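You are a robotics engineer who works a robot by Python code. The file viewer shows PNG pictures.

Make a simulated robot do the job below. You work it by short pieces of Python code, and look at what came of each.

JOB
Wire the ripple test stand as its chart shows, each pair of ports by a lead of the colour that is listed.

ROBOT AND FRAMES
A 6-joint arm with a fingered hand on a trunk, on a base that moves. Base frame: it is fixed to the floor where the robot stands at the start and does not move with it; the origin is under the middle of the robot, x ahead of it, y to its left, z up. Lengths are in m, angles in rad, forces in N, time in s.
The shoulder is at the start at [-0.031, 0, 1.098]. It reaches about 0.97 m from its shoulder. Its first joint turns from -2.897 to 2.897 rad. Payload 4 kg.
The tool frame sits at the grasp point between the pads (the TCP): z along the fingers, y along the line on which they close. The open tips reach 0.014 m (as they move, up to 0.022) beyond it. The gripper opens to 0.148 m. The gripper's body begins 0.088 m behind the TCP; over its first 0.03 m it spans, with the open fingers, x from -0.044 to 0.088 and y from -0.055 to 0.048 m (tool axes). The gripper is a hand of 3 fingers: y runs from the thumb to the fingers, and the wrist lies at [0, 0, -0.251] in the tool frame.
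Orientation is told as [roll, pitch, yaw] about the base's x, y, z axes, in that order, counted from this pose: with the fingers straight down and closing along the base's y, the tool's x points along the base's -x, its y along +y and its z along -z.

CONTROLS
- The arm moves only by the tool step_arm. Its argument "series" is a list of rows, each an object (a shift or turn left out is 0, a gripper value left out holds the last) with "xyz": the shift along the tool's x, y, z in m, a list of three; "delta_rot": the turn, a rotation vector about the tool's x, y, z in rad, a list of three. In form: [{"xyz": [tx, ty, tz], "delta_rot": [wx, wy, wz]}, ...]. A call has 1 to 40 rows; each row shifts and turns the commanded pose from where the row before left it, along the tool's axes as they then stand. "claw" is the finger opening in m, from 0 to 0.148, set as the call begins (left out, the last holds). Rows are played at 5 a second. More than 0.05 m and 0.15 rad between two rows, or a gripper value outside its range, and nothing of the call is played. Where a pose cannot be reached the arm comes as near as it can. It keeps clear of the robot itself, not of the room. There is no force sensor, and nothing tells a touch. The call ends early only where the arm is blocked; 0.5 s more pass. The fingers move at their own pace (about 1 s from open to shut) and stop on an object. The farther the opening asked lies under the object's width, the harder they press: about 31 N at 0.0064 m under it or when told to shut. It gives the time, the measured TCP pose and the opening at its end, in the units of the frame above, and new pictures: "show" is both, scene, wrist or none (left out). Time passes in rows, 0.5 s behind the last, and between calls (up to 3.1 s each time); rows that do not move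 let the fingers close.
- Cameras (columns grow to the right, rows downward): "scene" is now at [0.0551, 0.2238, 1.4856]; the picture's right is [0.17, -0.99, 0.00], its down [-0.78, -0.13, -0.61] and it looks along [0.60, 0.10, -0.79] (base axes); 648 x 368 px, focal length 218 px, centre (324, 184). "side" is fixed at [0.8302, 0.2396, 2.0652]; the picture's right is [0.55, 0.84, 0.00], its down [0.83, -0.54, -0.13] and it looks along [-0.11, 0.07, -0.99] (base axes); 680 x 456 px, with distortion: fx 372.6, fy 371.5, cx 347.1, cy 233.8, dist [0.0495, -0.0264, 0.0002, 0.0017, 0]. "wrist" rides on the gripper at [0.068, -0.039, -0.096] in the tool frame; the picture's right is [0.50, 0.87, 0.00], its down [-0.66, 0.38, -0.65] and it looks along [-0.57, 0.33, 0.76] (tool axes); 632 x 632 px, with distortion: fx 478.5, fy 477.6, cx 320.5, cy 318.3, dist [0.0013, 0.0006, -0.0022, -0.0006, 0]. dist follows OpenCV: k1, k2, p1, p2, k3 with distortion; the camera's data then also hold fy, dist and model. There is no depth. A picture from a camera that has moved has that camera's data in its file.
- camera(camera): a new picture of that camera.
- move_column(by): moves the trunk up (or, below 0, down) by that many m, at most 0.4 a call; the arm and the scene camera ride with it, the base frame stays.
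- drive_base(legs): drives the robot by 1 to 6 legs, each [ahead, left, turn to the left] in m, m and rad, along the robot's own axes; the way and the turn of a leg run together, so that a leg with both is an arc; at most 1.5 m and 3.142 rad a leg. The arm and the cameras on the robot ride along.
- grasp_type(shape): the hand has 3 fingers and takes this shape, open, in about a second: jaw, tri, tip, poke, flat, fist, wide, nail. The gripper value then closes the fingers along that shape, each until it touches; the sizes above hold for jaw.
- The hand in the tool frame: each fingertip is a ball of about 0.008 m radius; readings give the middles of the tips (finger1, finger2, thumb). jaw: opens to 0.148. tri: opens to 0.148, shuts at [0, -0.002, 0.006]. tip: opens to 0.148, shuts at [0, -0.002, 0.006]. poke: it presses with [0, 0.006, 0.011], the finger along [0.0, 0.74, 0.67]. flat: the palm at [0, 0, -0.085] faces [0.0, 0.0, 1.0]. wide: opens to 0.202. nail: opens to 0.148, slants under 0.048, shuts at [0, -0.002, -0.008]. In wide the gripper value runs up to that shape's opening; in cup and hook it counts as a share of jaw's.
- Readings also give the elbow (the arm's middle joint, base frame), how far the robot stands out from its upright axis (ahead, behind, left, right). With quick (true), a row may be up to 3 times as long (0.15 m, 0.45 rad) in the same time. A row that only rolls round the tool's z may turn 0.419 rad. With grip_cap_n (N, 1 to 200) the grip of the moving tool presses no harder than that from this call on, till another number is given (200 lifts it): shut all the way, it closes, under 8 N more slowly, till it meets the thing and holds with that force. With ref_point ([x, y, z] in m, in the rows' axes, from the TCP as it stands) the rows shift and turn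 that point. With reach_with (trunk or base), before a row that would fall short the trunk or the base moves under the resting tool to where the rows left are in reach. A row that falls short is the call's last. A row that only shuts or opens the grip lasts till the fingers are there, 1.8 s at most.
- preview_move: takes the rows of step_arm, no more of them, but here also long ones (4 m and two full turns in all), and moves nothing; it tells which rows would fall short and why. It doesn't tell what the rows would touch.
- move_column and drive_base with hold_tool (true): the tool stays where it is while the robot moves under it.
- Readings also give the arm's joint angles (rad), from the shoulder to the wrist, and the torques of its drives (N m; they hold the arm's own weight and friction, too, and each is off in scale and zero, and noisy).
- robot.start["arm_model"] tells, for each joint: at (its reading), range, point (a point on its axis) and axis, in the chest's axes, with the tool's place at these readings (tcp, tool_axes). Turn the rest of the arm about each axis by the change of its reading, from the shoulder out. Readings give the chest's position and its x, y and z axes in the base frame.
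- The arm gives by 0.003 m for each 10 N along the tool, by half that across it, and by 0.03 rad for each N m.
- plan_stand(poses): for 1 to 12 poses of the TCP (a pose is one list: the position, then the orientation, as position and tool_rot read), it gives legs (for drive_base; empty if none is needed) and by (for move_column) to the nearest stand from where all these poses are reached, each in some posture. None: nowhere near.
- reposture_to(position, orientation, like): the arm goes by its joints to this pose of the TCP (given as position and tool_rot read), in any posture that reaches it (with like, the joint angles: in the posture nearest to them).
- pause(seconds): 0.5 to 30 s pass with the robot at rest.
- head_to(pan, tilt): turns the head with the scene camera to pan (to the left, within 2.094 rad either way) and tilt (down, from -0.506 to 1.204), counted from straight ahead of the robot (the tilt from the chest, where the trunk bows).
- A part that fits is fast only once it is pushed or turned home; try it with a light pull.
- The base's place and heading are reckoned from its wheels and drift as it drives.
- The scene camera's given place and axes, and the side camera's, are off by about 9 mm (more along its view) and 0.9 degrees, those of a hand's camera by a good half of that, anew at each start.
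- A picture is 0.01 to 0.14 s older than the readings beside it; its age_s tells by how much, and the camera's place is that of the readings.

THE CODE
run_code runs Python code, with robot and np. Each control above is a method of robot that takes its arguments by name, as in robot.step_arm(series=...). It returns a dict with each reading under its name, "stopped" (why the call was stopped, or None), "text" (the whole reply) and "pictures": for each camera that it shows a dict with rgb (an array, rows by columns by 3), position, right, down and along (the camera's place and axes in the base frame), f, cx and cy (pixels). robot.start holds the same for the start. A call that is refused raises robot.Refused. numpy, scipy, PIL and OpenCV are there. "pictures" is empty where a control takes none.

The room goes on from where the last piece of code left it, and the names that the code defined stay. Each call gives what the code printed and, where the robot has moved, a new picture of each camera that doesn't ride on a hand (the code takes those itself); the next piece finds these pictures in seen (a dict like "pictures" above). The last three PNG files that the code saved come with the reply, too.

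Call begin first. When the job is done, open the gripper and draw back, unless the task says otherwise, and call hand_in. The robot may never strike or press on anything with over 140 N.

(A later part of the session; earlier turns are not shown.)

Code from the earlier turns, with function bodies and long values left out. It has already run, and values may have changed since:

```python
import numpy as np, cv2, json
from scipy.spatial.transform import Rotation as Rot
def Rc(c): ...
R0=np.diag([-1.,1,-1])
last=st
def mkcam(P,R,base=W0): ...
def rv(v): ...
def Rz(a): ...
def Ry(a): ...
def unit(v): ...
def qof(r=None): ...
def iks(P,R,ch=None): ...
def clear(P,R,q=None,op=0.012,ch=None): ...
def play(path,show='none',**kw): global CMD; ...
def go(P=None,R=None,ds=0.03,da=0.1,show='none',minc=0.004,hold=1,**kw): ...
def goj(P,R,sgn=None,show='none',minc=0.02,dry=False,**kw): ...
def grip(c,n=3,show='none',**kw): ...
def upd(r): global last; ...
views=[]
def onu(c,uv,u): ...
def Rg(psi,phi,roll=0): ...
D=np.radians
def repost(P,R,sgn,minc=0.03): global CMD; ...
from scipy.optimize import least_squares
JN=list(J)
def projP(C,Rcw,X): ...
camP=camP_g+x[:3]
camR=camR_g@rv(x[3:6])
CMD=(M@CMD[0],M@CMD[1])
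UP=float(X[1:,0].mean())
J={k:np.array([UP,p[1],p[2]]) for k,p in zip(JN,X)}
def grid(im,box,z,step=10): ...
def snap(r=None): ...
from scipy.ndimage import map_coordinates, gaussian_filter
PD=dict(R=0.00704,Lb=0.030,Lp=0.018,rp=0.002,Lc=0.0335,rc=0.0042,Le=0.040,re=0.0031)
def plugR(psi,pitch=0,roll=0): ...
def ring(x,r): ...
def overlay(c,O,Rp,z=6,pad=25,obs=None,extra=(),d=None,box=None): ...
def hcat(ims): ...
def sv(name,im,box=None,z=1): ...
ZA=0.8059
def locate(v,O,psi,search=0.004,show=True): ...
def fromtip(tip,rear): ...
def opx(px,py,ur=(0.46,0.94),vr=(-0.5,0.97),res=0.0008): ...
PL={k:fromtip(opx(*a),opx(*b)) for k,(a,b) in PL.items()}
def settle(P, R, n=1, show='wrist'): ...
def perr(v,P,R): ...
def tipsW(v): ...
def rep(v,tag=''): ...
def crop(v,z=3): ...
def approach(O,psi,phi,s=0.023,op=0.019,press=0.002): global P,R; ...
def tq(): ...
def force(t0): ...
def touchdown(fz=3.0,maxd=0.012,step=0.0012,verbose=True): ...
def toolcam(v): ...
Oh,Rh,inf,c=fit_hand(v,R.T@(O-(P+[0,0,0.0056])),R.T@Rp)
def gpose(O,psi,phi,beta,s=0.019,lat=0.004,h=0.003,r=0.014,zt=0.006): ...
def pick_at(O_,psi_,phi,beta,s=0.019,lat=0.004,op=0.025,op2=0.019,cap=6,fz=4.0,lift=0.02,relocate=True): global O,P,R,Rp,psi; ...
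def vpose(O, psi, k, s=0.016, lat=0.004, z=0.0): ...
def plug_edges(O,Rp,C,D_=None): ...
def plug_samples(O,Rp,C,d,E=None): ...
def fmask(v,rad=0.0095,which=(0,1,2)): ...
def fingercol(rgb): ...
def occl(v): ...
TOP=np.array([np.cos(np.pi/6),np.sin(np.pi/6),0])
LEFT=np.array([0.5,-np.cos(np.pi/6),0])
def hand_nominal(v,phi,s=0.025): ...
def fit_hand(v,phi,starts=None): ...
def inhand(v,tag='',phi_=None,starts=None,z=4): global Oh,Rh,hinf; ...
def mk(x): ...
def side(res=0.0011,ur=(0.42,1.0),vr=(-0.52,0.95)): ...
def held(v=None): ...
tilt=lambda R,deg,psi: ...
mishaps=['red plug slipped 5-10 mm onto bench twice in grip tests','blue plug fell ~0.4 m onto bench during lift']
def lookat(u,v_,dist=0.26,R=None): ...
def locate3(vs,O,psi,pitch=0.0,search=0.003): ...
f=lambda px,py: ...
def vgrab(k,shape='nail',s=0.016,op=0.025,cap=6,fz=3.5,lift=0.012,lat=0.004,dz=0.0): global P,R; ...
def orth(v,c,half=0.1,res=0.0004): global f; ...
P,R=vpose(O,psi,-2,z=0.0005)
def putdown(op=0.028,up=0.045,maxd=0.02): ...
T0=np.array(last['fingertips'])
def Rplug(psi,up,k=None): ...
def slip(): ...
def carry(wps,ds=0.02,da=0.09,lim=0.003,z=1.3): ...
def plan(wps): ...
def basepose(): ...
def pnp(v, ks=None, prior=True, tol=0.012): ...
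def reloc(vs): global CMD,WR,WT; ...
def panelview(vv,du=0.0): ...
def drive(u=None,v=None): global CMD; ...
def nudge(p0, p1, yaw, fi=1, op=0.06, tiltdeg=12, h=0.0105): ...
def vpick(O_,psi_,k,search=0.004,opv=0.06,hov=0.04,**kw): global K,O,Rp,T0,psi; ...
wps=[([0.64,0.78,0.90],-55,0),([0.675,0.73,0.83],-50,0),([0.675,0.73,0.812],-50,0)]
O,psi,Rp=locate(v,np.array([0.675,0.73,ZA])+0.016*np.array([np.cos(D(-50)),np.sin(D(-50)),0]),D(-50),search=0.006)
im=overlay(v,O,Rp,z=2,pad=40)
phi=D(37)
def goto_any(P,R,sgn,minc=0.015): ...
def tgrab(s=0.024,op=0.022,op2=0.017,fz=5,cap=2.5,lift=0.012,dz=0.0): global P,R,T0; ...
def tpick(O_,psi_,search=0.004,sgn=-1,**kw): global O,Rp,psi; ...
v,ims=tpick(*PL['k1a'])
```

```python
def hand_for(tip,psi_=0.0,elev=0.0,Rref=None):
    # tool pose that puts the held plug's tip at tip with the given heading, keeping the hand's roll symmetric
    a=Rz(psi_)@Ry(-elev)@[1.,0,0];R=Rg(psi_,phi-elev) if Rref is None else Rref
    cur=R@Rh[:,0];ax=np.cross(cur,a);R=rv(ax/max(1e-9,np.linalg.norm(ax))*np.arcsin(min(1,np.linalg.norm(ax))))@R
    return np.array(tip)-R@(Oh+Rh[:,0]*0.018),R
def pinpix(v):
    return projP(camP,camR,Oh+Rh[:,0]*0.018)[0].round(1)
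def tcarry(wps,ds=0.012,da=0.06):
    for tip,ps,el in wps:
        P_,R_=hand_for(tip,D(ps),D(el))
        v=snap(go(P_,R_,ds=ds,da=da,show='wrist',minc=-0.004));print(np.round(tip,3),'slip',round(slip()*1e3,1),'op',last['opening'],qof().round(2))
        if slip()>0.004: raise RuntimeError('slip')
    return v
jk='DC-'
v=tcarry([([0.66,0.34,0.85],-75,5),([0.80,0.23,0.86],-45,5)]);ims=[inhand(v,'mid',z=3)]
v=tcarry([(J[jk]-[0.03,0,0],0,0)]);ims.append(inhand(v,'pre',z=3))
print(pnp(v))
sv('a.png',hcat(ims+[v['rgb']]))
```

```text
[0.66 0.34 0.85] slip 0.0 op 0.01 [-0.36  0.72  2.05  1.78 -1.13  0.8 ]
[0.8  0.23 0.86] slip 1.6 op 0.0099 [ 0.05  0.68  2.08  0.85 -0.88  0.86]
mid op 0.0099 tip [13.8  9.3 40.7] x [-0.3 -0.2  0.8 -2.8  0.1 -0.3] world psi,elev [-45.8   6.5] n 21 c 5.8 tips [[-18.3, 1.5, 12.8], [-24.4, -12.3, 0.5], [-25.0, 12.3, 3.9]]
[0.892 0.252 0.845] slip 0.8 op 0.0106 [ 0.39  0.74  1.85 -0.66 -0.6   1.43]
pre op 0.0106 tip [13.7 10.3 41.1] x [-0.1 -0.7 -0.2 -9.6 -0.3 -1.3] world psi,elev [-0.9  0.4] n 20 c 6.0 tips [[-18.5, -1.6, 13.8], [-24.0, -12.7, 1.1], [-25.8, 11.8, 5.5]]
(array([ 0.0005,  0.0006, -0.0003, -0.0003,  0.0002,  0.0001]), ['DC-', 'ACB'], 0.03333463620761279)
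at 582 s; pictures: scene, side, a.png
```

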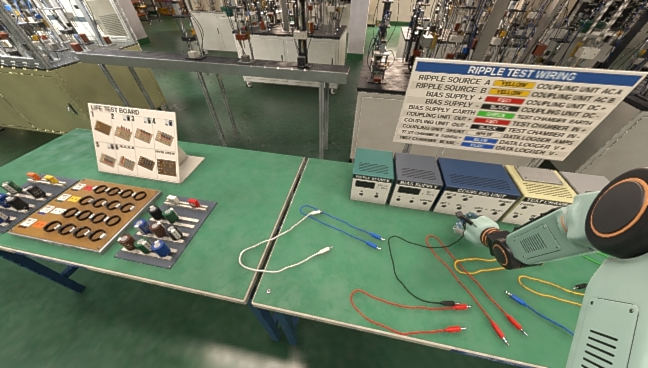

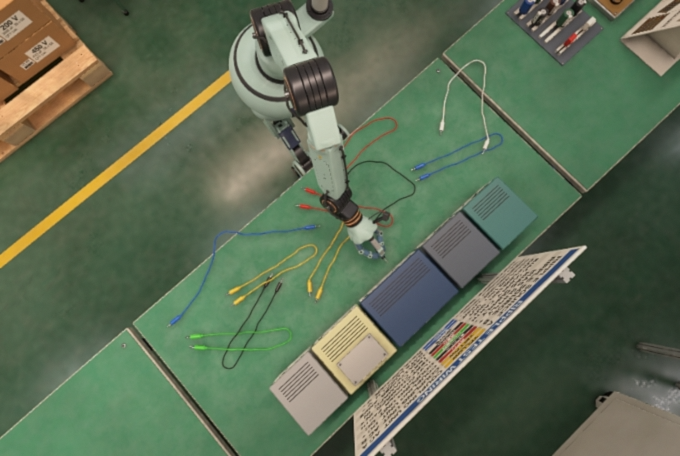

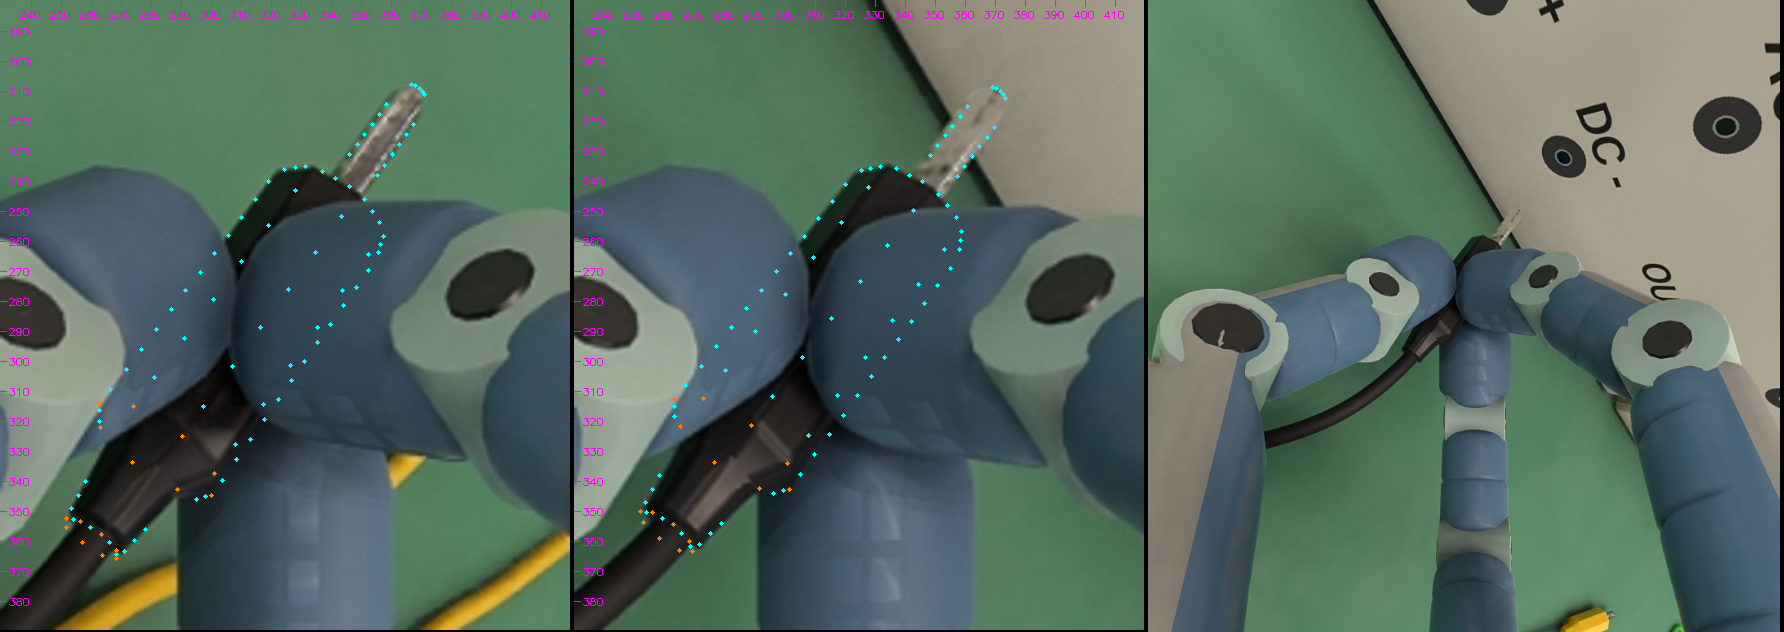

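```python
def tipW(v,usepnp=True):
    P_,R_=v['tool'];r_=pnp(v) if usepnp else None
    if r_ is not None: P_=P_+r_[0][:3];R_=rv(r_[0][3:])@R_
    return P_+R_@(Oh+Rh[:,0]*0.018),R_@Rh[:,0],r_
def jview(v,jk,z=6,box=(335,170,415,250)):
    A=grid(v['rgb'],box,z);px=lambda uv:tuple(np.round((uv-np.array(box[:2])+0.5)*z-0.5).astype(int).tolist())
    cv2.drawMarker(A,px(pinpix(v)),(0,255,255),cv2.MARKER_CROSS,10,1)
    cv2.drawMarker(A,px(projP(v['position'],Rc(v),J[jk])[0]),(255,0,255),cv2.MARKER_CROSS,10,1);return A
def servo(jk,gap,n=2,off=(0,0)):
    v=snap()
    for i in range(n):
        t,a_,r_=tipW(v);e=J[jk]+[-gap,off[0],off[1]]-t
        v=snap(play([(CMD[0]+e*k/3,CMD[1]) for k in (1,2,3,3,3)],show='wrist'))
    t,a_,r_=tipW(v);print('servo',((t-J[jk])*1e3).round(2),'dir',np.degrees(a_[1:]).round(1),r_ and r_[1]);return v
v=servo(jk,0.014,2);ims=[jview(v,jk,4)]
t0=tq()
for d_u in (0.006,0.004,0.002,0.001,0.001,0.001,0.001,0.001):
    v=snap(play([(CMD[0]+[d_u,0,0],CMD[1])]*2,show='wrist'));t,a_,r_=tipW(v);F=force(t0)
    print(((t-J[jk])*1e3).round(1),F.round(1),r_ and r_[1],round(slip()*1e3,1));ims.append(jview(v,jk,4))
    if F[0]<-1.5: break
sv('a.png',np.vstack([hcat(ims[:5]),hcat((ims[5:]+[ims[0]*0]*5)[:5])]))
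```

```text
servo [-12.84  -0.92  -0.07] dir [-0.8  0.3] ['DC-', 'ACB']
[-7.4 -0.8  0.1] [ 0.9  0.  -0.1] ['DC-', 'ACB'] 1.5
[-3.1 -0.9 -0. ] [-0.   0.3  0.2] ['ACB'] 1.5
[-0.5 -0.2 -0.1] [ 1.4  0.  -1.1] ['ACB'] 1.5
[-0.2  0.4  0. ] [-0.3 -0.1 -0.5] ['ACB'] 1.5
[ 0.2 -0.5  0.1] [ 0.5 -0.1 -1.6] ['ACB'] 1.5
[ 0.3 -0.5  0.3] [-2.5 -0.3  0.4] ['ACB'] 1.5
at 588 s; pictures: scene, side, a.png
```

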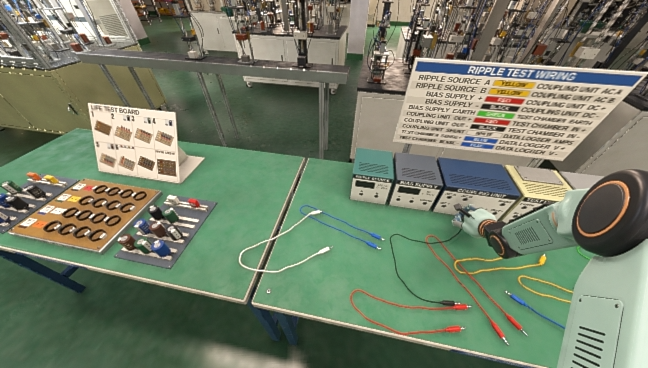

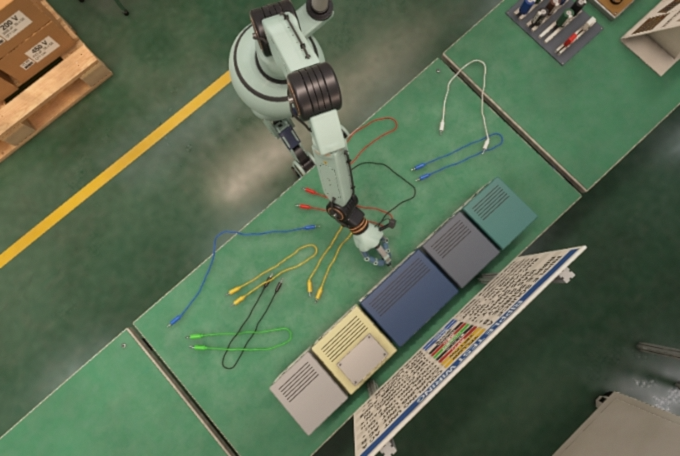

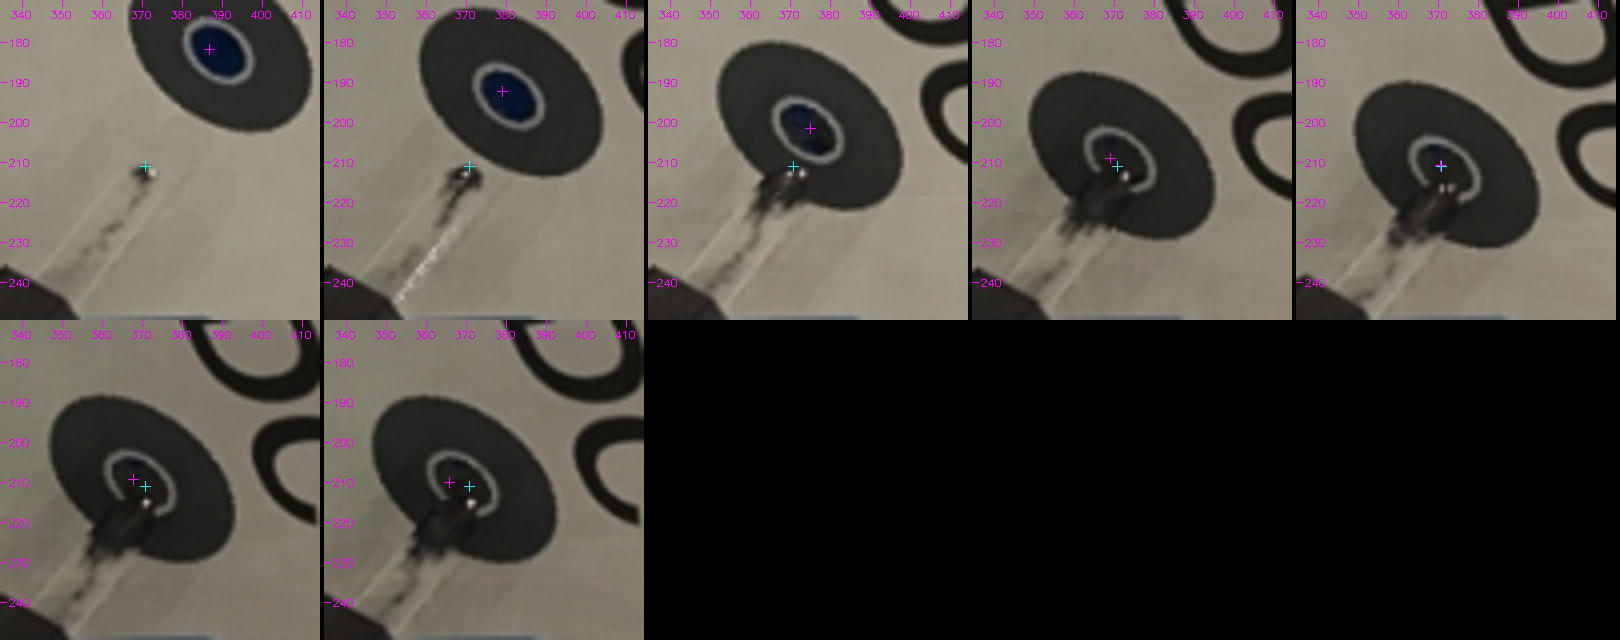

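```python
def disc_local(v,k,g=None,fm=None):
    if g is None: g=cv2.GaussianBlur(cv2.cvtColor(v['rgb'].astype(np.uint8),cv2.COLOR_RGB2GRAY).astype(np.float32),(0,0),0.5)
    C=v['position'];Rk=Rc(v);c=J[k].copy()
    q=(c-C)@Rk
    if q[2]<0.06 or q[2]>0.33: return None
    uv=projP(C,Rk,c)[0]
    if (uv<5).any() or (uv>627).any(): return None
    th=np.linspace(0,2*np.pi,60,endpoint=False);E=np.c_[np.zeros(60),np.cos(th),np.sin(th)]
    for rng in (0.0035,0.002,0.0012):
        rs=np.arange(0.008-rng,0.008+rng,0.0001)
        U=projP(C,Rk,(c+E[:,None,:]*rs[None,:,None]).reshape(-1,3)).reshape(60,len(rs),2)
        pr=map_coordinates(g,[U[...,1],U[...,0]],order=1,cval=-1)
        d=pr[:,8:]-pr[:,:-8];kk=d.argmax(1);idx=np.arange(60);lo=pr[idx,kk];hi=pr[idx,kk+8]
        ok=(hi>1.45*lo+5)&(lo>=0)&(pr.min(1)>=0)
        if fm is not None: ok&=fm[np.clip(U[:,len(rs)//2,1].astype(int),0,631),np.clip(U[:,len(rs)//2,0].astype(int),0,631)]==0
        if ok.sum()<22: return None
        re=[]
        for i in idx:
            w=np.maximum(d[i]-0.6*d[i,kk[i]],0)*(np.abs(np.arange(d.shape[1])-kk[i])<8)+1e-9;re.append(w@rs[4:-4]/w.sum())
        Q=(c+E*np.array(re)[:,None])[ok][:,1:]
        s=least_squares(lambda x:(np.linalg.norm(Q-x,axis=1)-0.00802)/0.0001,c[1:],loss='cauchy',x_scale=0.001);c[1:]=s.x
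    inl=np.abs(s.fun)<2.5
    if inl.sum()<24: return None
    return projP(C,Rk,c)[0],c-J[k],int(inl.sum())
def pnp(v,ks=None,prior=True):
    g=cv2.GaussianBlur(cv2.cvtColor(v['rgb'].astype(np.uint8),cv2.COLOR_RGB2GRAY).astype(np.float32),(0,0),0.5);fm=fmask(v,0.009)
    m={k:disc_local(v,k,g,fm) for k in (ks or JN)};m={k:d for k,d in m.items() if d is not None};ks=list(m);v['dl']=m
    if not ks: return None
    P0,R0_=v['tool'];X=np.array([J[k] for k in ks]);U=np.array([m[k][0] for k in ks]);sp,sr=(0.0006,0.001)
    def f_(x):
        R=rv(x[3:])@R0_;P=P0+x[:3]
        return np.r_[((projP(P+R@camP,R@camR,X)-U)/0.2).ravel(),x[:3]/sp,x[3:]/sr]
    s=least_squares(f_,np.zeros(6),x_scale=0.001,loss='soft_l1');return s.x,ks,float(np.abs(s.fun[:-6]).mean()*0.2)
def refined(v):
    r_=pnp(v);c=dict(v)
    if r_: 
        P_=v['tool'][0]+r_[0][:3];R_=rv(r_[0][3:])@v['tool'][1];c.update(mkcam(P_+R_@camP,R_@camR));c['tool']=(P_,R_)
    return c
print(pnp(v),v['dl']);c=refined(v)
for px in [(370.5,215),(371,214),(370,216)]: print(px,(onu(c,px,UP-0.0017)-J[jk])*1e3)
sv('a.png',grid((np.clip(v['rgb'].astype(float)*1.8,0,255)),(335,180,400,250),12,5))
```

```text
(array([-0.0004,  0.0005, -0.0008, -0.0005,  0.0001,  0.0003]), ['DC+', 'DC-', 'ACB'], 0.06017121379391691) {'DC+': (array([267.9746,  31.3206]), array([ 0.    , -0.0005,  0.0013]), 46), 'DC-': (array([369.2286, 210.163 ]), array([ 0.    , -0.0002,  0.0012]), 56), 'ACB': (array([534.6431, 193.3929]), array([ 0.    , -0.0002,  0.001 ]), 60)}
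(370.5, 215) [-1.7    -0.5546  1.1874]
(371, 214) [-1.7    -0.2011  1.5914]
(370, 216) [-1.7    -0.9105  0.7807]
at 588 s; pictures: a.png
```

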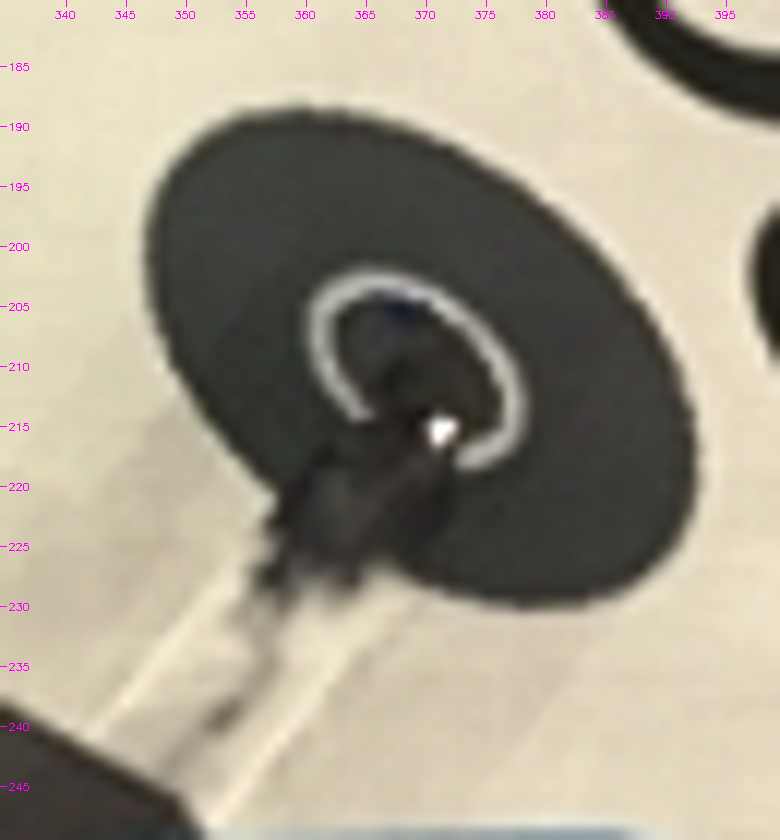

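```python
def bright(v,box=(300,180,410,290),z=3.3,gain=1.7): return grid(np.clip(v['rgb'].astype(float)*gain,0,255),box,z)
ims=[]
for i in range(5):
    v=snap(play([(CMD[0]+[0.001,0,0],CMD[1])]*2,show='wrist'));t,a_,r_=tipW(v);F=force(t0)
    print(((t-J[jk])*1e3).round(1),F.round(1),(tq()-t0).round(2),r_ and r_[1],round(slip()*1e3,1));ims.append(bright(v))
    if F[0]<-7: break
sv('a.png',hcat(ims))
```

```text
[ 2.1  0.3 -0.3] [ 1.2  0.1 -0.6] [ 0.26 -0.55 -0.05 -0.05  0.11  0.02] ['DC+', 'DC-', 'ACB'] 3.1
[ 3.6  0.5 -0.3] [ 0.5  0.1 -0.2] [ 0.13 -0.58 -0.36 -0.07  0.1  -0.02] ['DC+', 'DC-', 'ACB'] 5.7
[ 4.1  0.2 -0. ] [ 0.7  0.1 -0.4] [ 0.   -0.7  -0.1  -0.01  0.1  -0.03] ['DC+', 'DC-', 'ACB'] 5.7
[ 4.1  0.2 -0. ] [ 0.9  0.4 -0.5] [ 0.59 -0.46 -0.4  -0.06  0.12  0.03] ['DC+', 'DC-', 'ACB'] 5.7
[ 5.4 -0.7 -0.4] [ 0.1  0.4 -0. ] [ 0.34 -0.13 -0.25 -0.01  0.07  0.  ] ['DC+', 'DC-', 'ACB'] 5.7
at 591 s; pictures: scene, side, a.png
```

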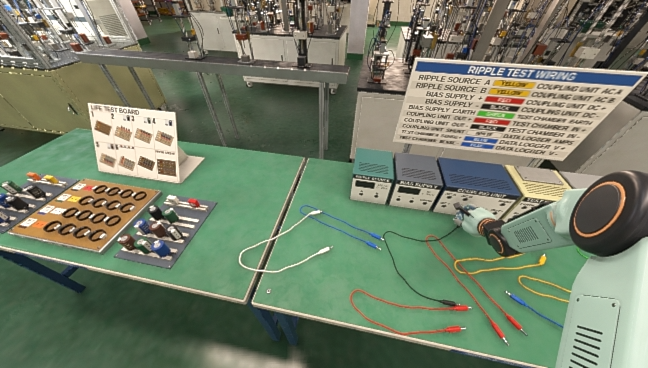

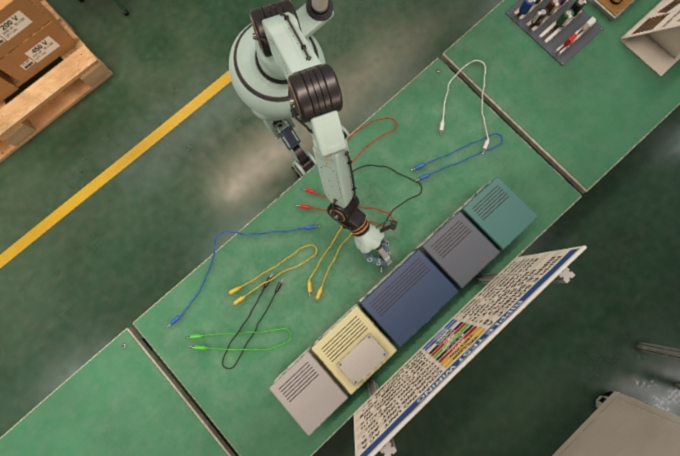

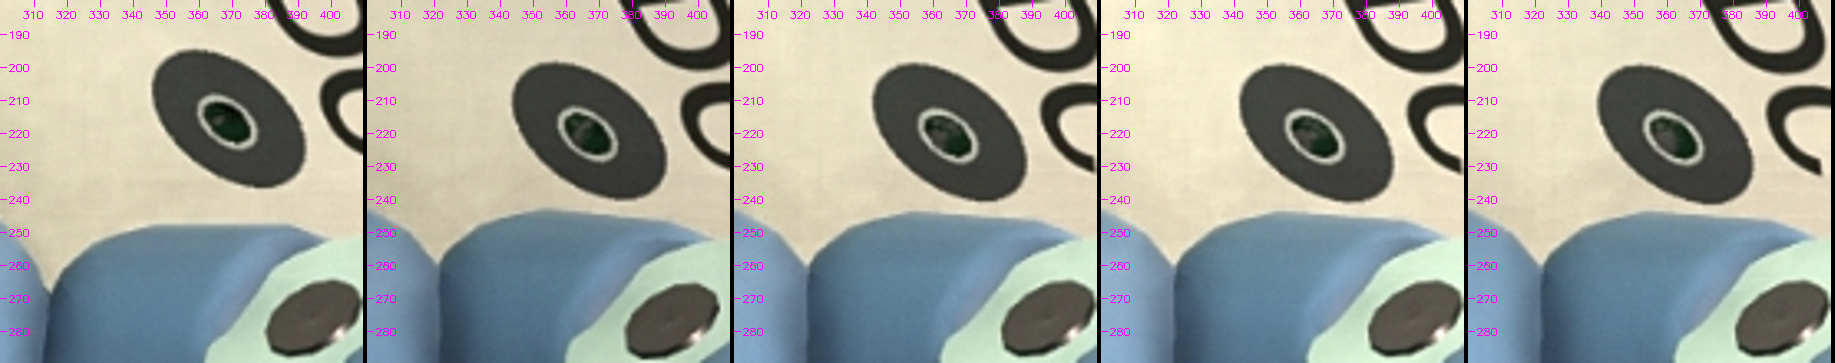

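```python
mishaps.append('black plug popped out at DC- and fell 4 cm')
go(CMD[0]+[-0.06,0,0.05]);grip(0.09,grip_cap_n=200)
va=snap(go([0.80,0.27,0.93],Rg(0,D(35),D(30)),show='wrist'))
sv('a.png',hcat([orth(va,(0.80,0.28),0.12,0.0004),va['rgb']]));sv('b.png',side(0.001,vr=(-0.1,0.8),ur=(0.45,0.95)))
```

```text
at 596 s; pictures: scene, side, a.png, b.png
```

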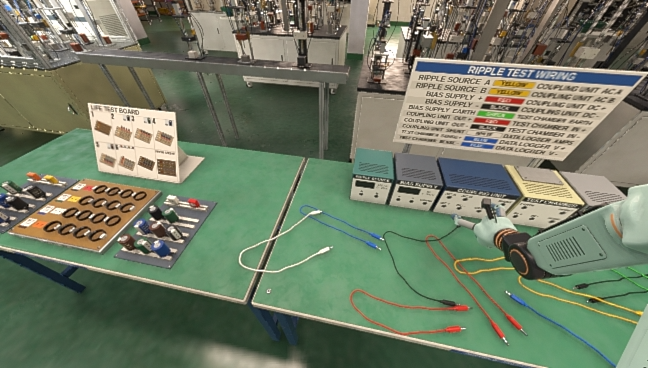

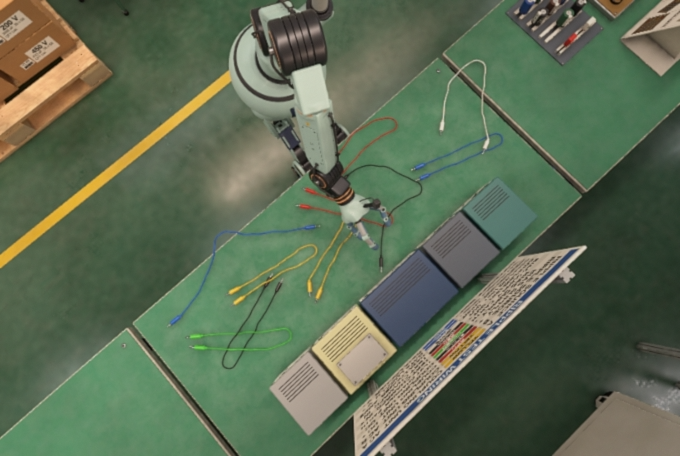

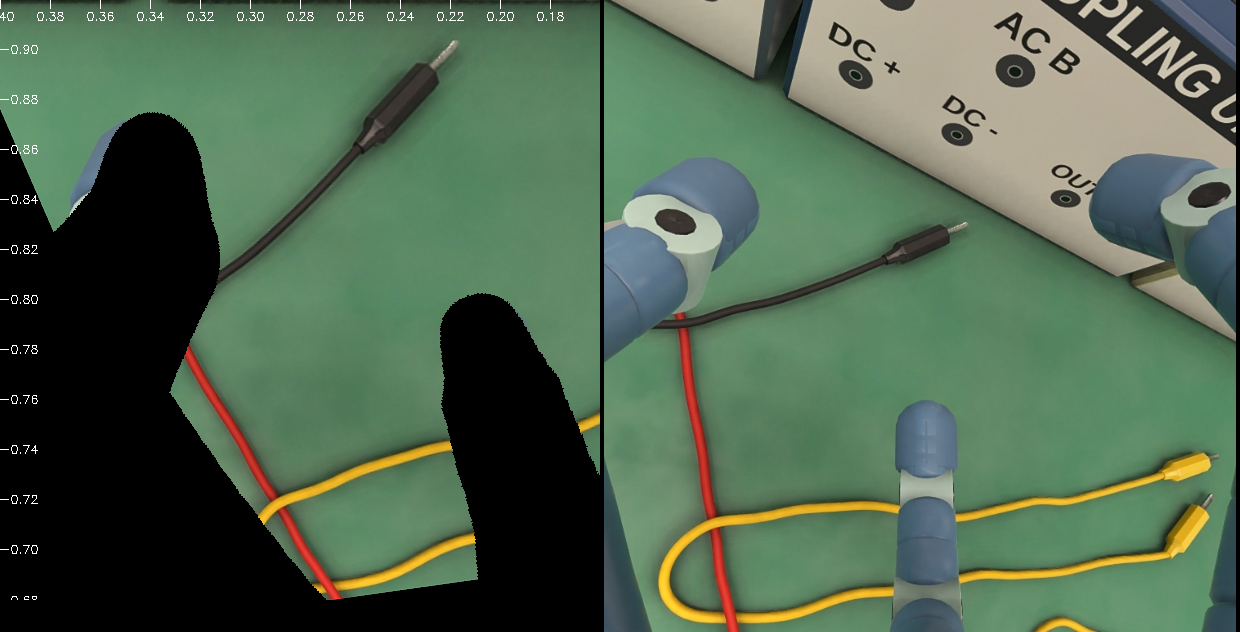

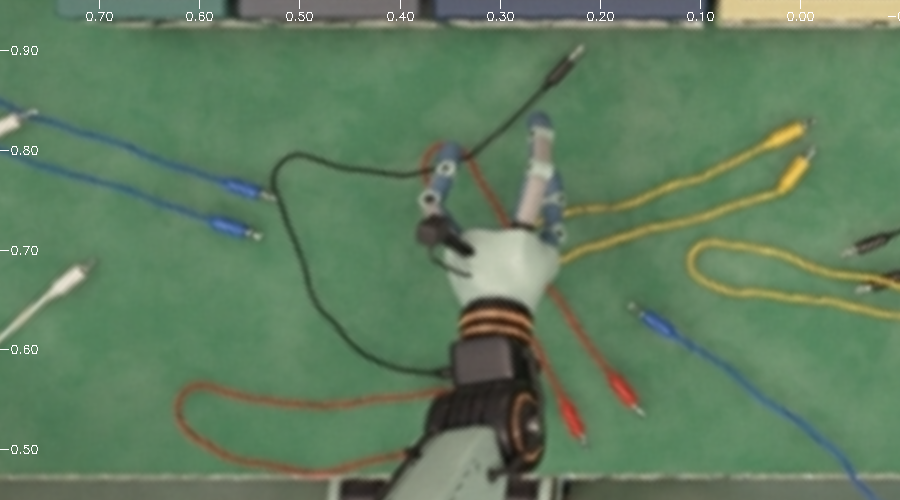

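```python
O_,psi_=fromtip(f(457,41),f(360,150))
phi=D(35)
v,ims=tpick(O_,psi_,lift=0.015)
sv('a.png',hcat(ims))
ZE=0.950
def edge_pose(v0,gap,side=-1):
    # plug along the boxes' top front edge, belly towards it; v0: place of the plug's front face
    a=np.array([0,side,0.]);n=unit([-1,0,1]);R=Rg(side*np.pi/2,phi)
    R=rv(np.array([0,-np.pi/4,0]))@R
    cur=R@Rh[:,0];ax=np.cross(cur,a);R=rv(ax)@R
    return np.array([UP,v0,ZE])+n*(0.006+gap)-R@Oh,R,n
Pe,Re,n=edge_pose(0.20,0.02);print(Re@Rh,[q.round(2) for q in iks(Pe,Re)],clear(Pe,Re),clear(*edge_pose(0.2,-0.006)[:2]))
vv=views[2]
for px in [(1500-1264,153),(1500-1264,157),(1500-1264,160)]: print(onu(vv,(631-px[0],631-px[1]),UP))
sv('b.png',grid(views[1]['rgb'],(200,440,300,530),7))
```

```text
plug [0.8896 0.2289 0.8054] psi -42.4 roll 3.0 n 55 cost 14
down op 0.0165 err [0.7 0.2 0.1] tq [1.53, -16.88, 1.12, -1.3, 0.22, 0.45, -0.15] [[-10.2, 1.0, 22.9], [-23.6, -14.6, 3.4], [-23.9, 14.1, 3.0]]
shut op 0.0103 err [ 1.2 -0.8 -0.5] tq [1.44, -18.52, 0.81, -2.11, 0.24, 0.13, -0.13] [[-15.8, 0.2, 14.2], [-21.7, -13.0, 4.6], [-22.5, 10.9, 4.1]]
held op 0.0097 tip [12.2  7.6 39.9] x [-3.1 -0.4  1.2 -2.1  0.7  0.1] world psi,elev [-42.4  -0.9] n 24 c 7.7 tips [[-15.5, 0.1, 12.6], [-21.8, -12.1, 0.9], [-22.1, 12.8, 2.3]]
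[[ 0.      0.732  -0.6814]
 [-1.      0.     -0.    ]
 [-0.      0.6814  0.732 ]] [array([ 0.01,  0.78,  1.42,  1.57, -0.96,  1.04]), array([ 0.01,  0.78,  1.42, -1.58,  0.96, -2.1 ])] {'table': 0.1442, 'box': 0.0205, 'chart': 0.1832} {'table': 0.1258, 'box': 0.0001, 'chart': 0.1648}
[0.9218 0.2294 0.9495]
[0.9218 0.2295 0.9473]
[0.9218 0.2297 0.9457]
at 613 s; pictures: scene, side, a.png, b.png
```

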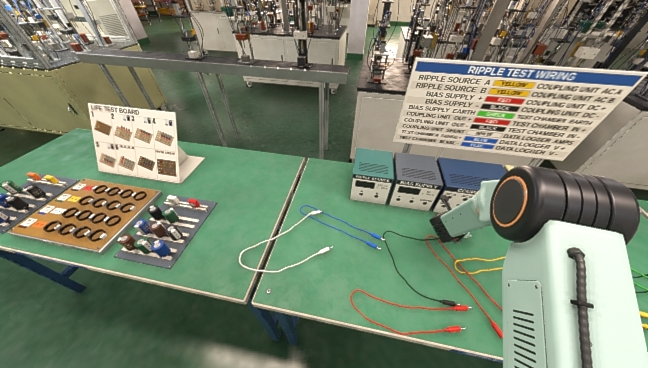

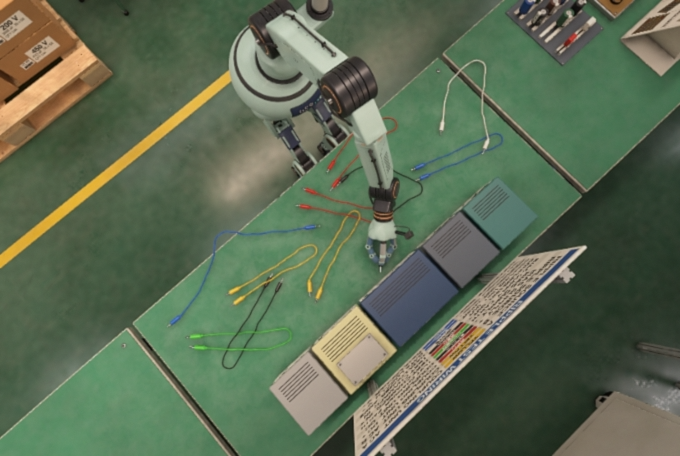

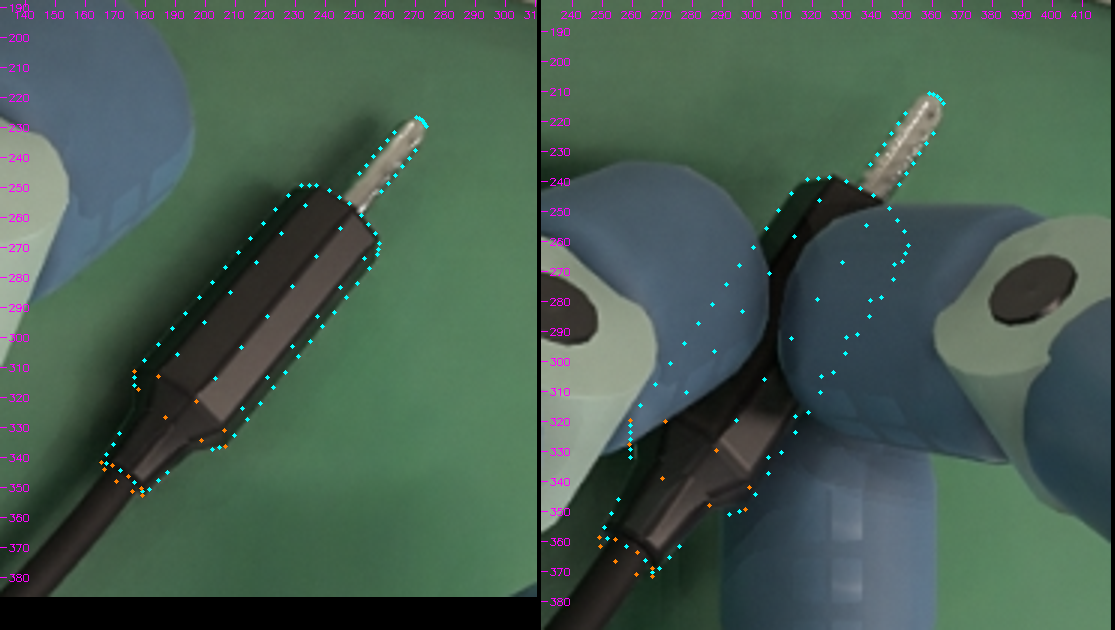

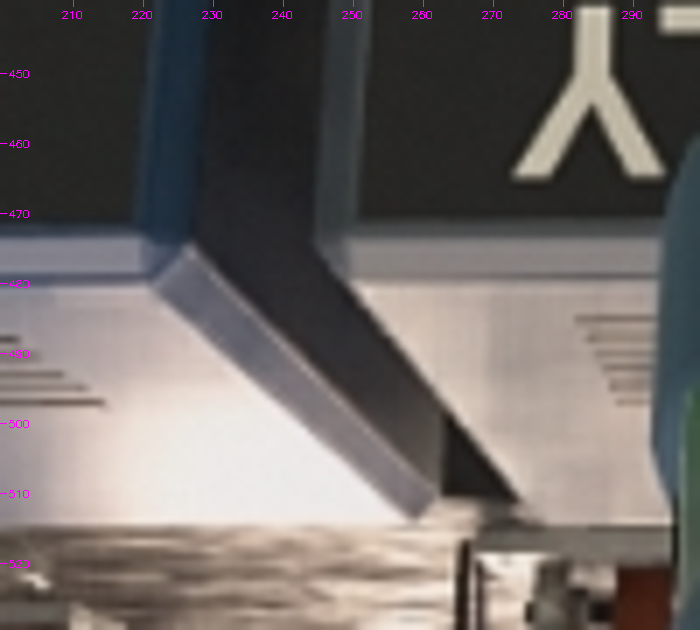

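```python
P_,R_=hand_for([0.86,0.19,0.88],D(-70),D(8));go(P_,R_,ds=0.012,da=0.06,minc=-0.004)
Pe,Re,n=edge_pose(0.21,0.03);v=snap(go(Pe+[-0.01,0,-0.01],Re,ds=0.012,da=0.06,show='wrist'));print(round(slip()*1e3,1))
ims=[inhand(v,'edge',z=2.4)]
Pe,Re,n=edge_pose(0.21,0.006);v=snap(go(Pe,Re,ds=0.008,show='wrist',minc=-0.01,hold=2))
dp=Pe-v['tool'][0];v=snap(play([(Pe+dp-n*0.002,Re)]*2,show='wrist'))
def erep(v):
    Pt,Rt=v['tool'];E=np.array([UP,0,ZE]);b=unit([1,0,1]);tw=tipsW(v)-E
    print('belly',round(((Pt+Rt@Oh-E)@n-0.006)*1e3,1),'lat',round((Pt+Rt@Oh-E)@b*1e3,1),'F',force(t0).round(1),'tips n',(tw@n*1e3).round(1),'b',(tw@b*1e3).round(1),'r',(np.hypot(*v['tips'][:,:2].T)*1e3).round(1),last['opening'])
t0=tq();erep(v)
for i in range(8):
    v=snap(play([(CMD[0]-n*0.0017,CMD[1])]*2,show='wrist'));erep(v)
    if i%2: ims.append(grid(v['rgb'],(230,180,420,390),1.8))
    if force(t0)@n>9: break
sv('a.png',hcat(ims))
```

```text
1.7
edge op 0.0086 tip [13.6  6.4 41.2] x [-1.7  1.   0.1 -6.  -0.7  4. ] world psi,elev [-88.1   3.8] n 25 c 12.5 tips [[-16.6, 1.2, 12.6], [-24.0, -12.3, 1.5], [-22.6, 12.8, 5.0]]
belly 4.0 lat 0.4 F [0. 0. 0.] tips n [23.5 13.  13.9] b [  1.  -11.7  13.6] r [ 5.4 15.3 13.2] 0.0083
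belly 2.3 lat -0.0 F [ 0.  -0.5 -0.5] tips n [21.7 11.2 12. ] b [  0.6 -12.1  13.2] r [ 5.4 15.3 13.2] 0.0083
belly 0.3 lat 1.4 F [-0.5 -1.1  0. ] tips n [19.7  9.2 10. ] b [  2.  -10.7  14.6] r [ 5.4 15.3 13.2] 0.0083
belly -0.2 lat 1.4 F [-2.1 -1.4  1.8] tips n [19.7  8.6  9.8] b [  2.4 -10.6  13.9] r [ 5.7 15.3 12.4] 0.0083
belly -0.8 lat 1.3 F [-3.3 -1.8  2.9] tips n [19.1  9.2  9.2] b [  2.3 -11.9  13.8] r [ 5.7 15.8 12.4] 0.0083
belly -1.2 lat 0.8 F [-4.4 -1.8  4.4] tips n [19.7  9.8  8.8] b [  0.9 -11.7  12.7] r [ 7.6 14.7 12. ] 0.0084
belly -1.6 lat 1.2 F [-5.9 -0.6  5.6] tips n [19.   9.3  8.3] b [  2.2 -11.3  13. ] r [ 7.6 14.7 12. ] 0.0089
belly -2.3 lat 1.3 F [-8.1 -0.7  6.2] tips n [19.5  8.5  7.5] b [  1.5 -11.2  13.1] r [ 8.6 14.7 12. ] 0.0098
at 625 s; pictures: scene, side, a.png
```

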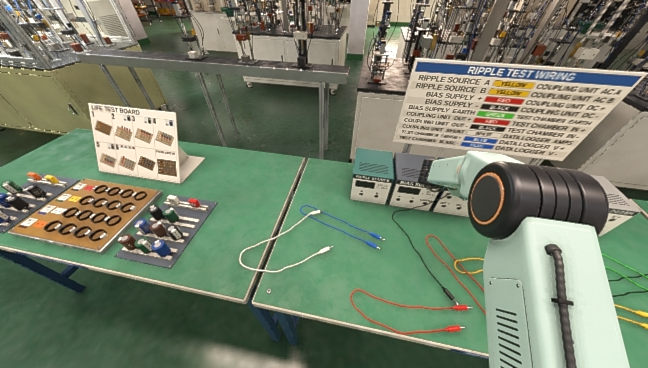

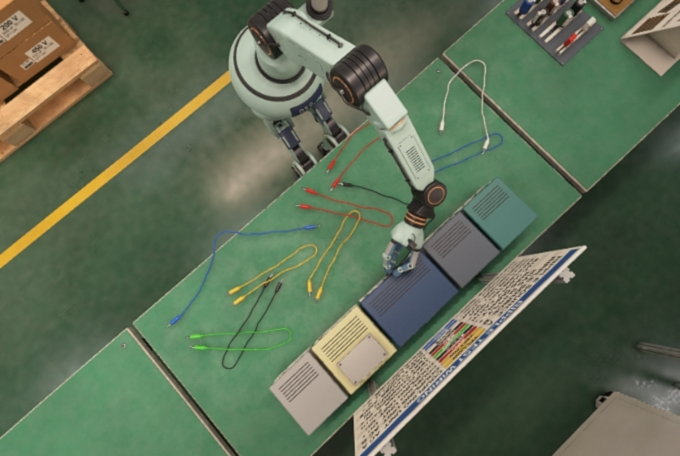

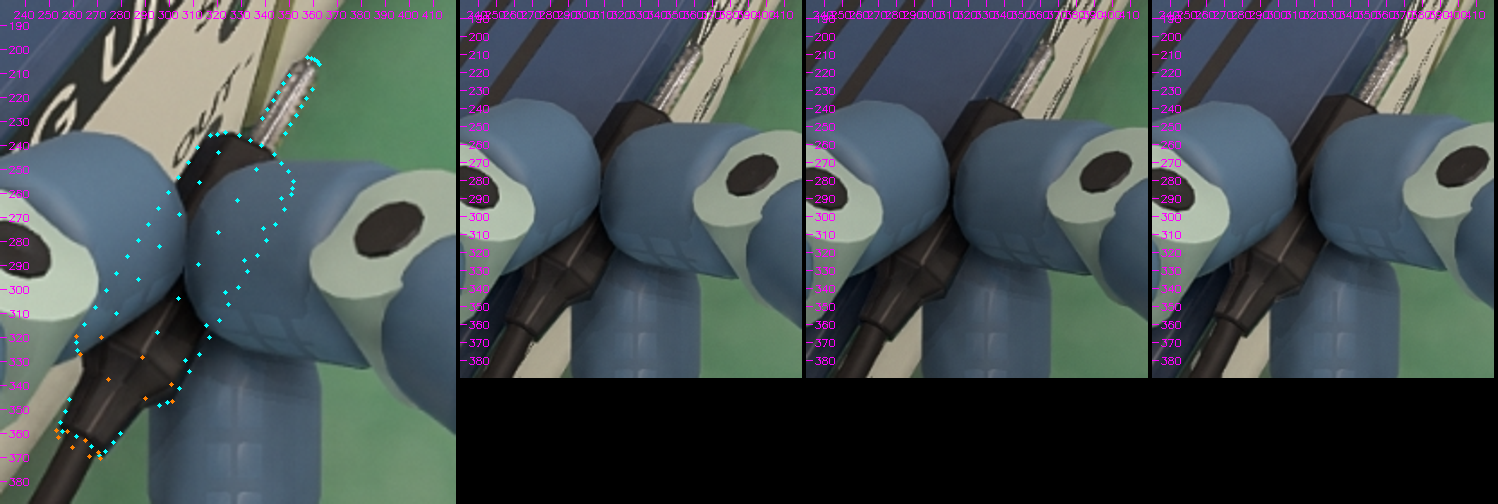

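```python
ims=[]
v=snap(grip(0.015,n=3,show='wrist'));erep(v);ims.append(grid(v['rgb'],(230,180,420,390),2.3))
v=snap(play([(CMD[0]-n*0.001,CMD[1])]*2,show='wrist'));erep(v);ims.append(grid(v['rgb'],(230,180,420,390),2.3))
sv('a.png',hcat(ims))
```

```text
belly -5.7 lat 1.9 F [-3.7  1.7  3.2] tips n [19.9  4.2  2.9] b [  2.1 -12.3  16.3] r [13.3 16.7 14.8] 0.015
belly -5.8 lat 1.7 F [-5.3  1.8  4.8] tips n [19.7  4.   2.7] b [  1.9 -12.5  16.1] r [13.3 16.7 14.8] 0.0148
at 627 s; pictures: scene, side, a.png
```

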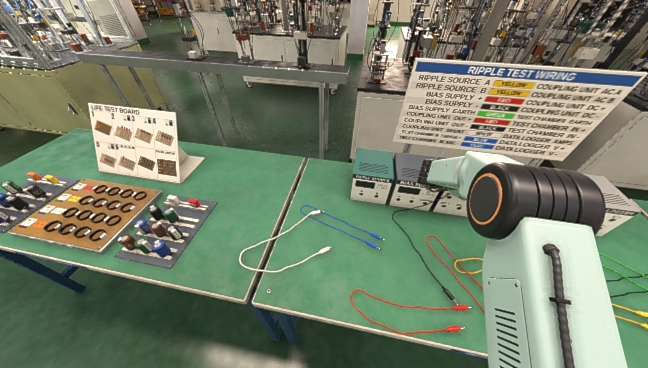

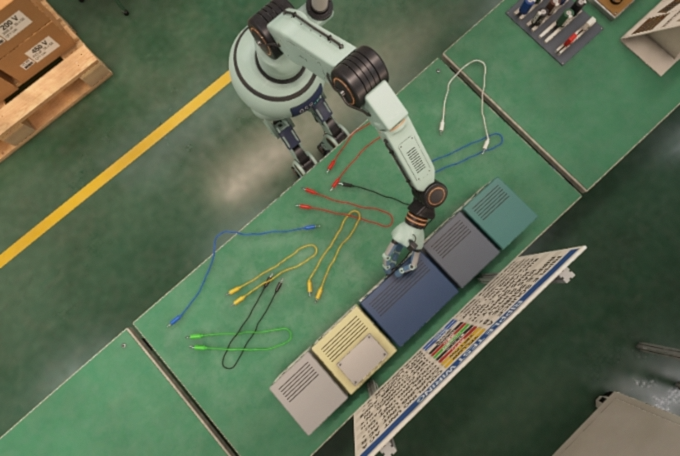

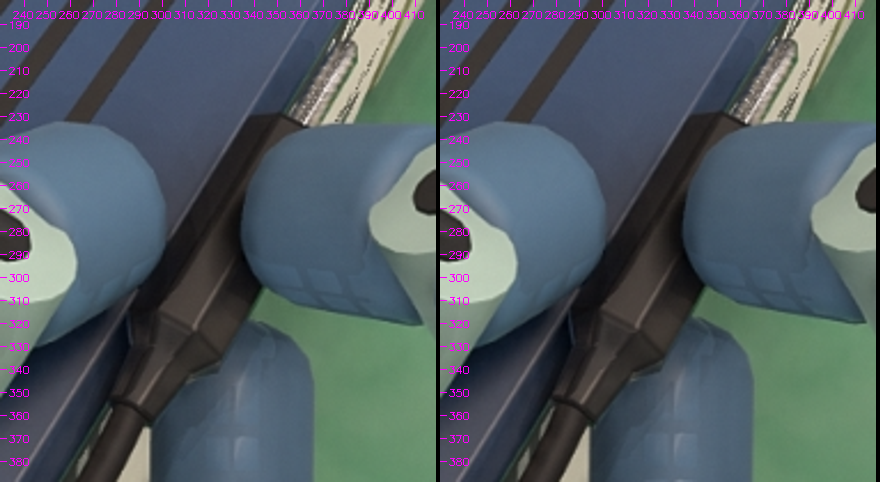

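```python
v=snap();erep(v);sv('a.png',hcat([v['rgb'],crop(v,2.5)]));print(PD,TOP,LEFT,np.degrees(phi));print(last['text'][:1500])
```

```text
belly -5.8 lat 1.7 F [-5.3  1.8  4.8] tips n [19.7  4.   2.7] b [  1.9 -12.5  16.1] r [13.3 16.7 14.8] 0.0148
{'R': 0.00645, 'Lb': 0.03, 'Lp': 0.0181, 'rp': 0.0017, 'Lc': 0.0335, 'rc': 0.0038, 'Le': 0.04, 're': 0.0028} [0.866 0.5   0.   ] [ 0.5   -0.866  0.   ] 35.0
clock: 626.5
position: [0.8632, 0.3855, 0.9594]
tool_rot: [-0.648, 0.972, 1.426]
opening: 0.0148
shape: tip
fingertips: [[0.0112, 0.0071, 0.0053], [-0.0127, 0.0109, 0.006], [-0.0001, -0.0148, 0.0056]]
joint angles: [-0.002, 0.843, 0.0, 1.286, 1.688, -0.955, 0.96]
joint torques: [0.5, -20.98, 0.82, -6.45, -0.65, 0.73, -0.13]
elbow: [0.4549, 0.5227, 1.2711]
joints allow a turn about the tool's z of: [1.92, -3.84]
trunk travel left (down, up): [-0.25, 0.067]
robot x, y, heading: [0.1547, 0.4758, 0.163]
stands out: [0.728, 0.293, 0.341, 0.26]
chest position: [0.0954, 0.4642, 1.1043]
chest axes: [[0.9753, 0.1592, -0.1532], [-0.1612, 0.9869, -0.0004], [0.1511, 0.0251, 0.9882]]
head pan, tilt: [0.201, 0.798]
at 627 s; pictures: a.png
```

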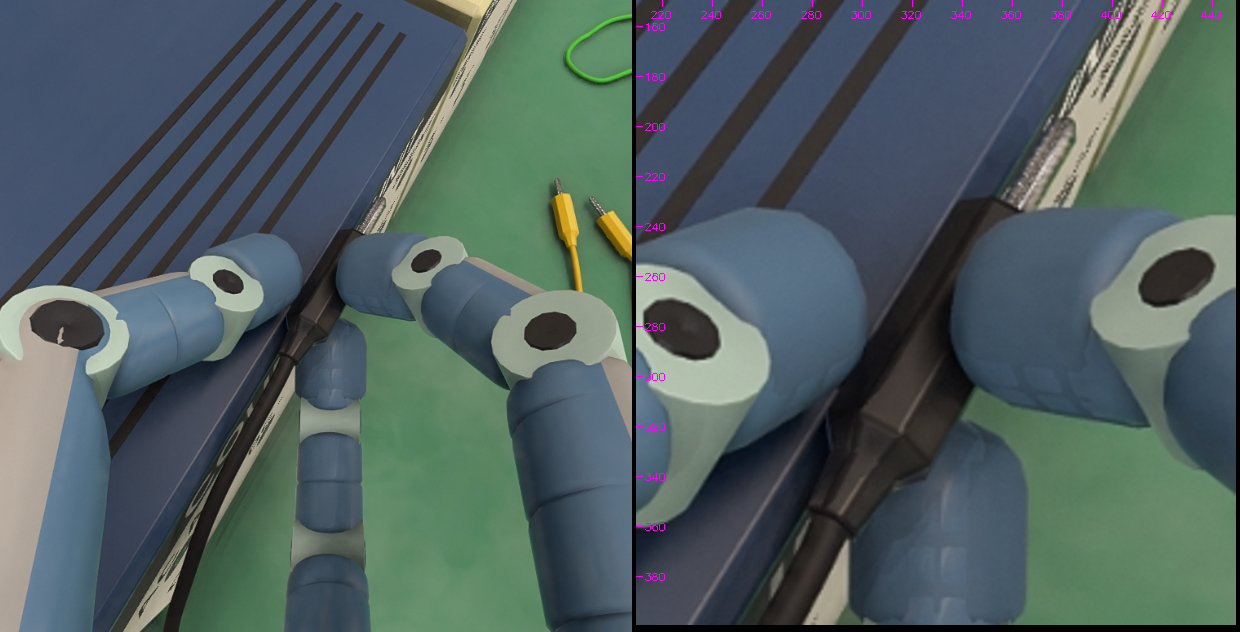

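```python
v=snap(grip(0.0,n=8,show='wrist',grip_cap_n=4));erep(v);i1=crop(v,2.5)
v=snap(grip(0.0,n=6,show='wrist',grip_cap_n=8));erep(v);i2=crop(v,2.5)
sv('a.png',hcat([i1,i2]));print(v['tips'])
```

```text
belly -6.7 lat 1.8 F [-3.8 -0.2  3.8] tips n [19.2  2.9  2.3] b [ 2.9 -9.  13.9] r [14.5 13.2 12.6] 0.0103
belly -6.3 lat 1.9 F [-4.1 -1.4  4.6] tips n [19.1  4.3  3.6] b [ 3.1 -9.3 13.5] r [14.6 13.4 11.7] 0.0104
[[ 0.0129  0.0068  0.0072]
 [-0.01    0.0089  0.0064]
 [-0.0002 -0.0117  0.0051]]
at 630 s; pictures: scene, side, a.png
```

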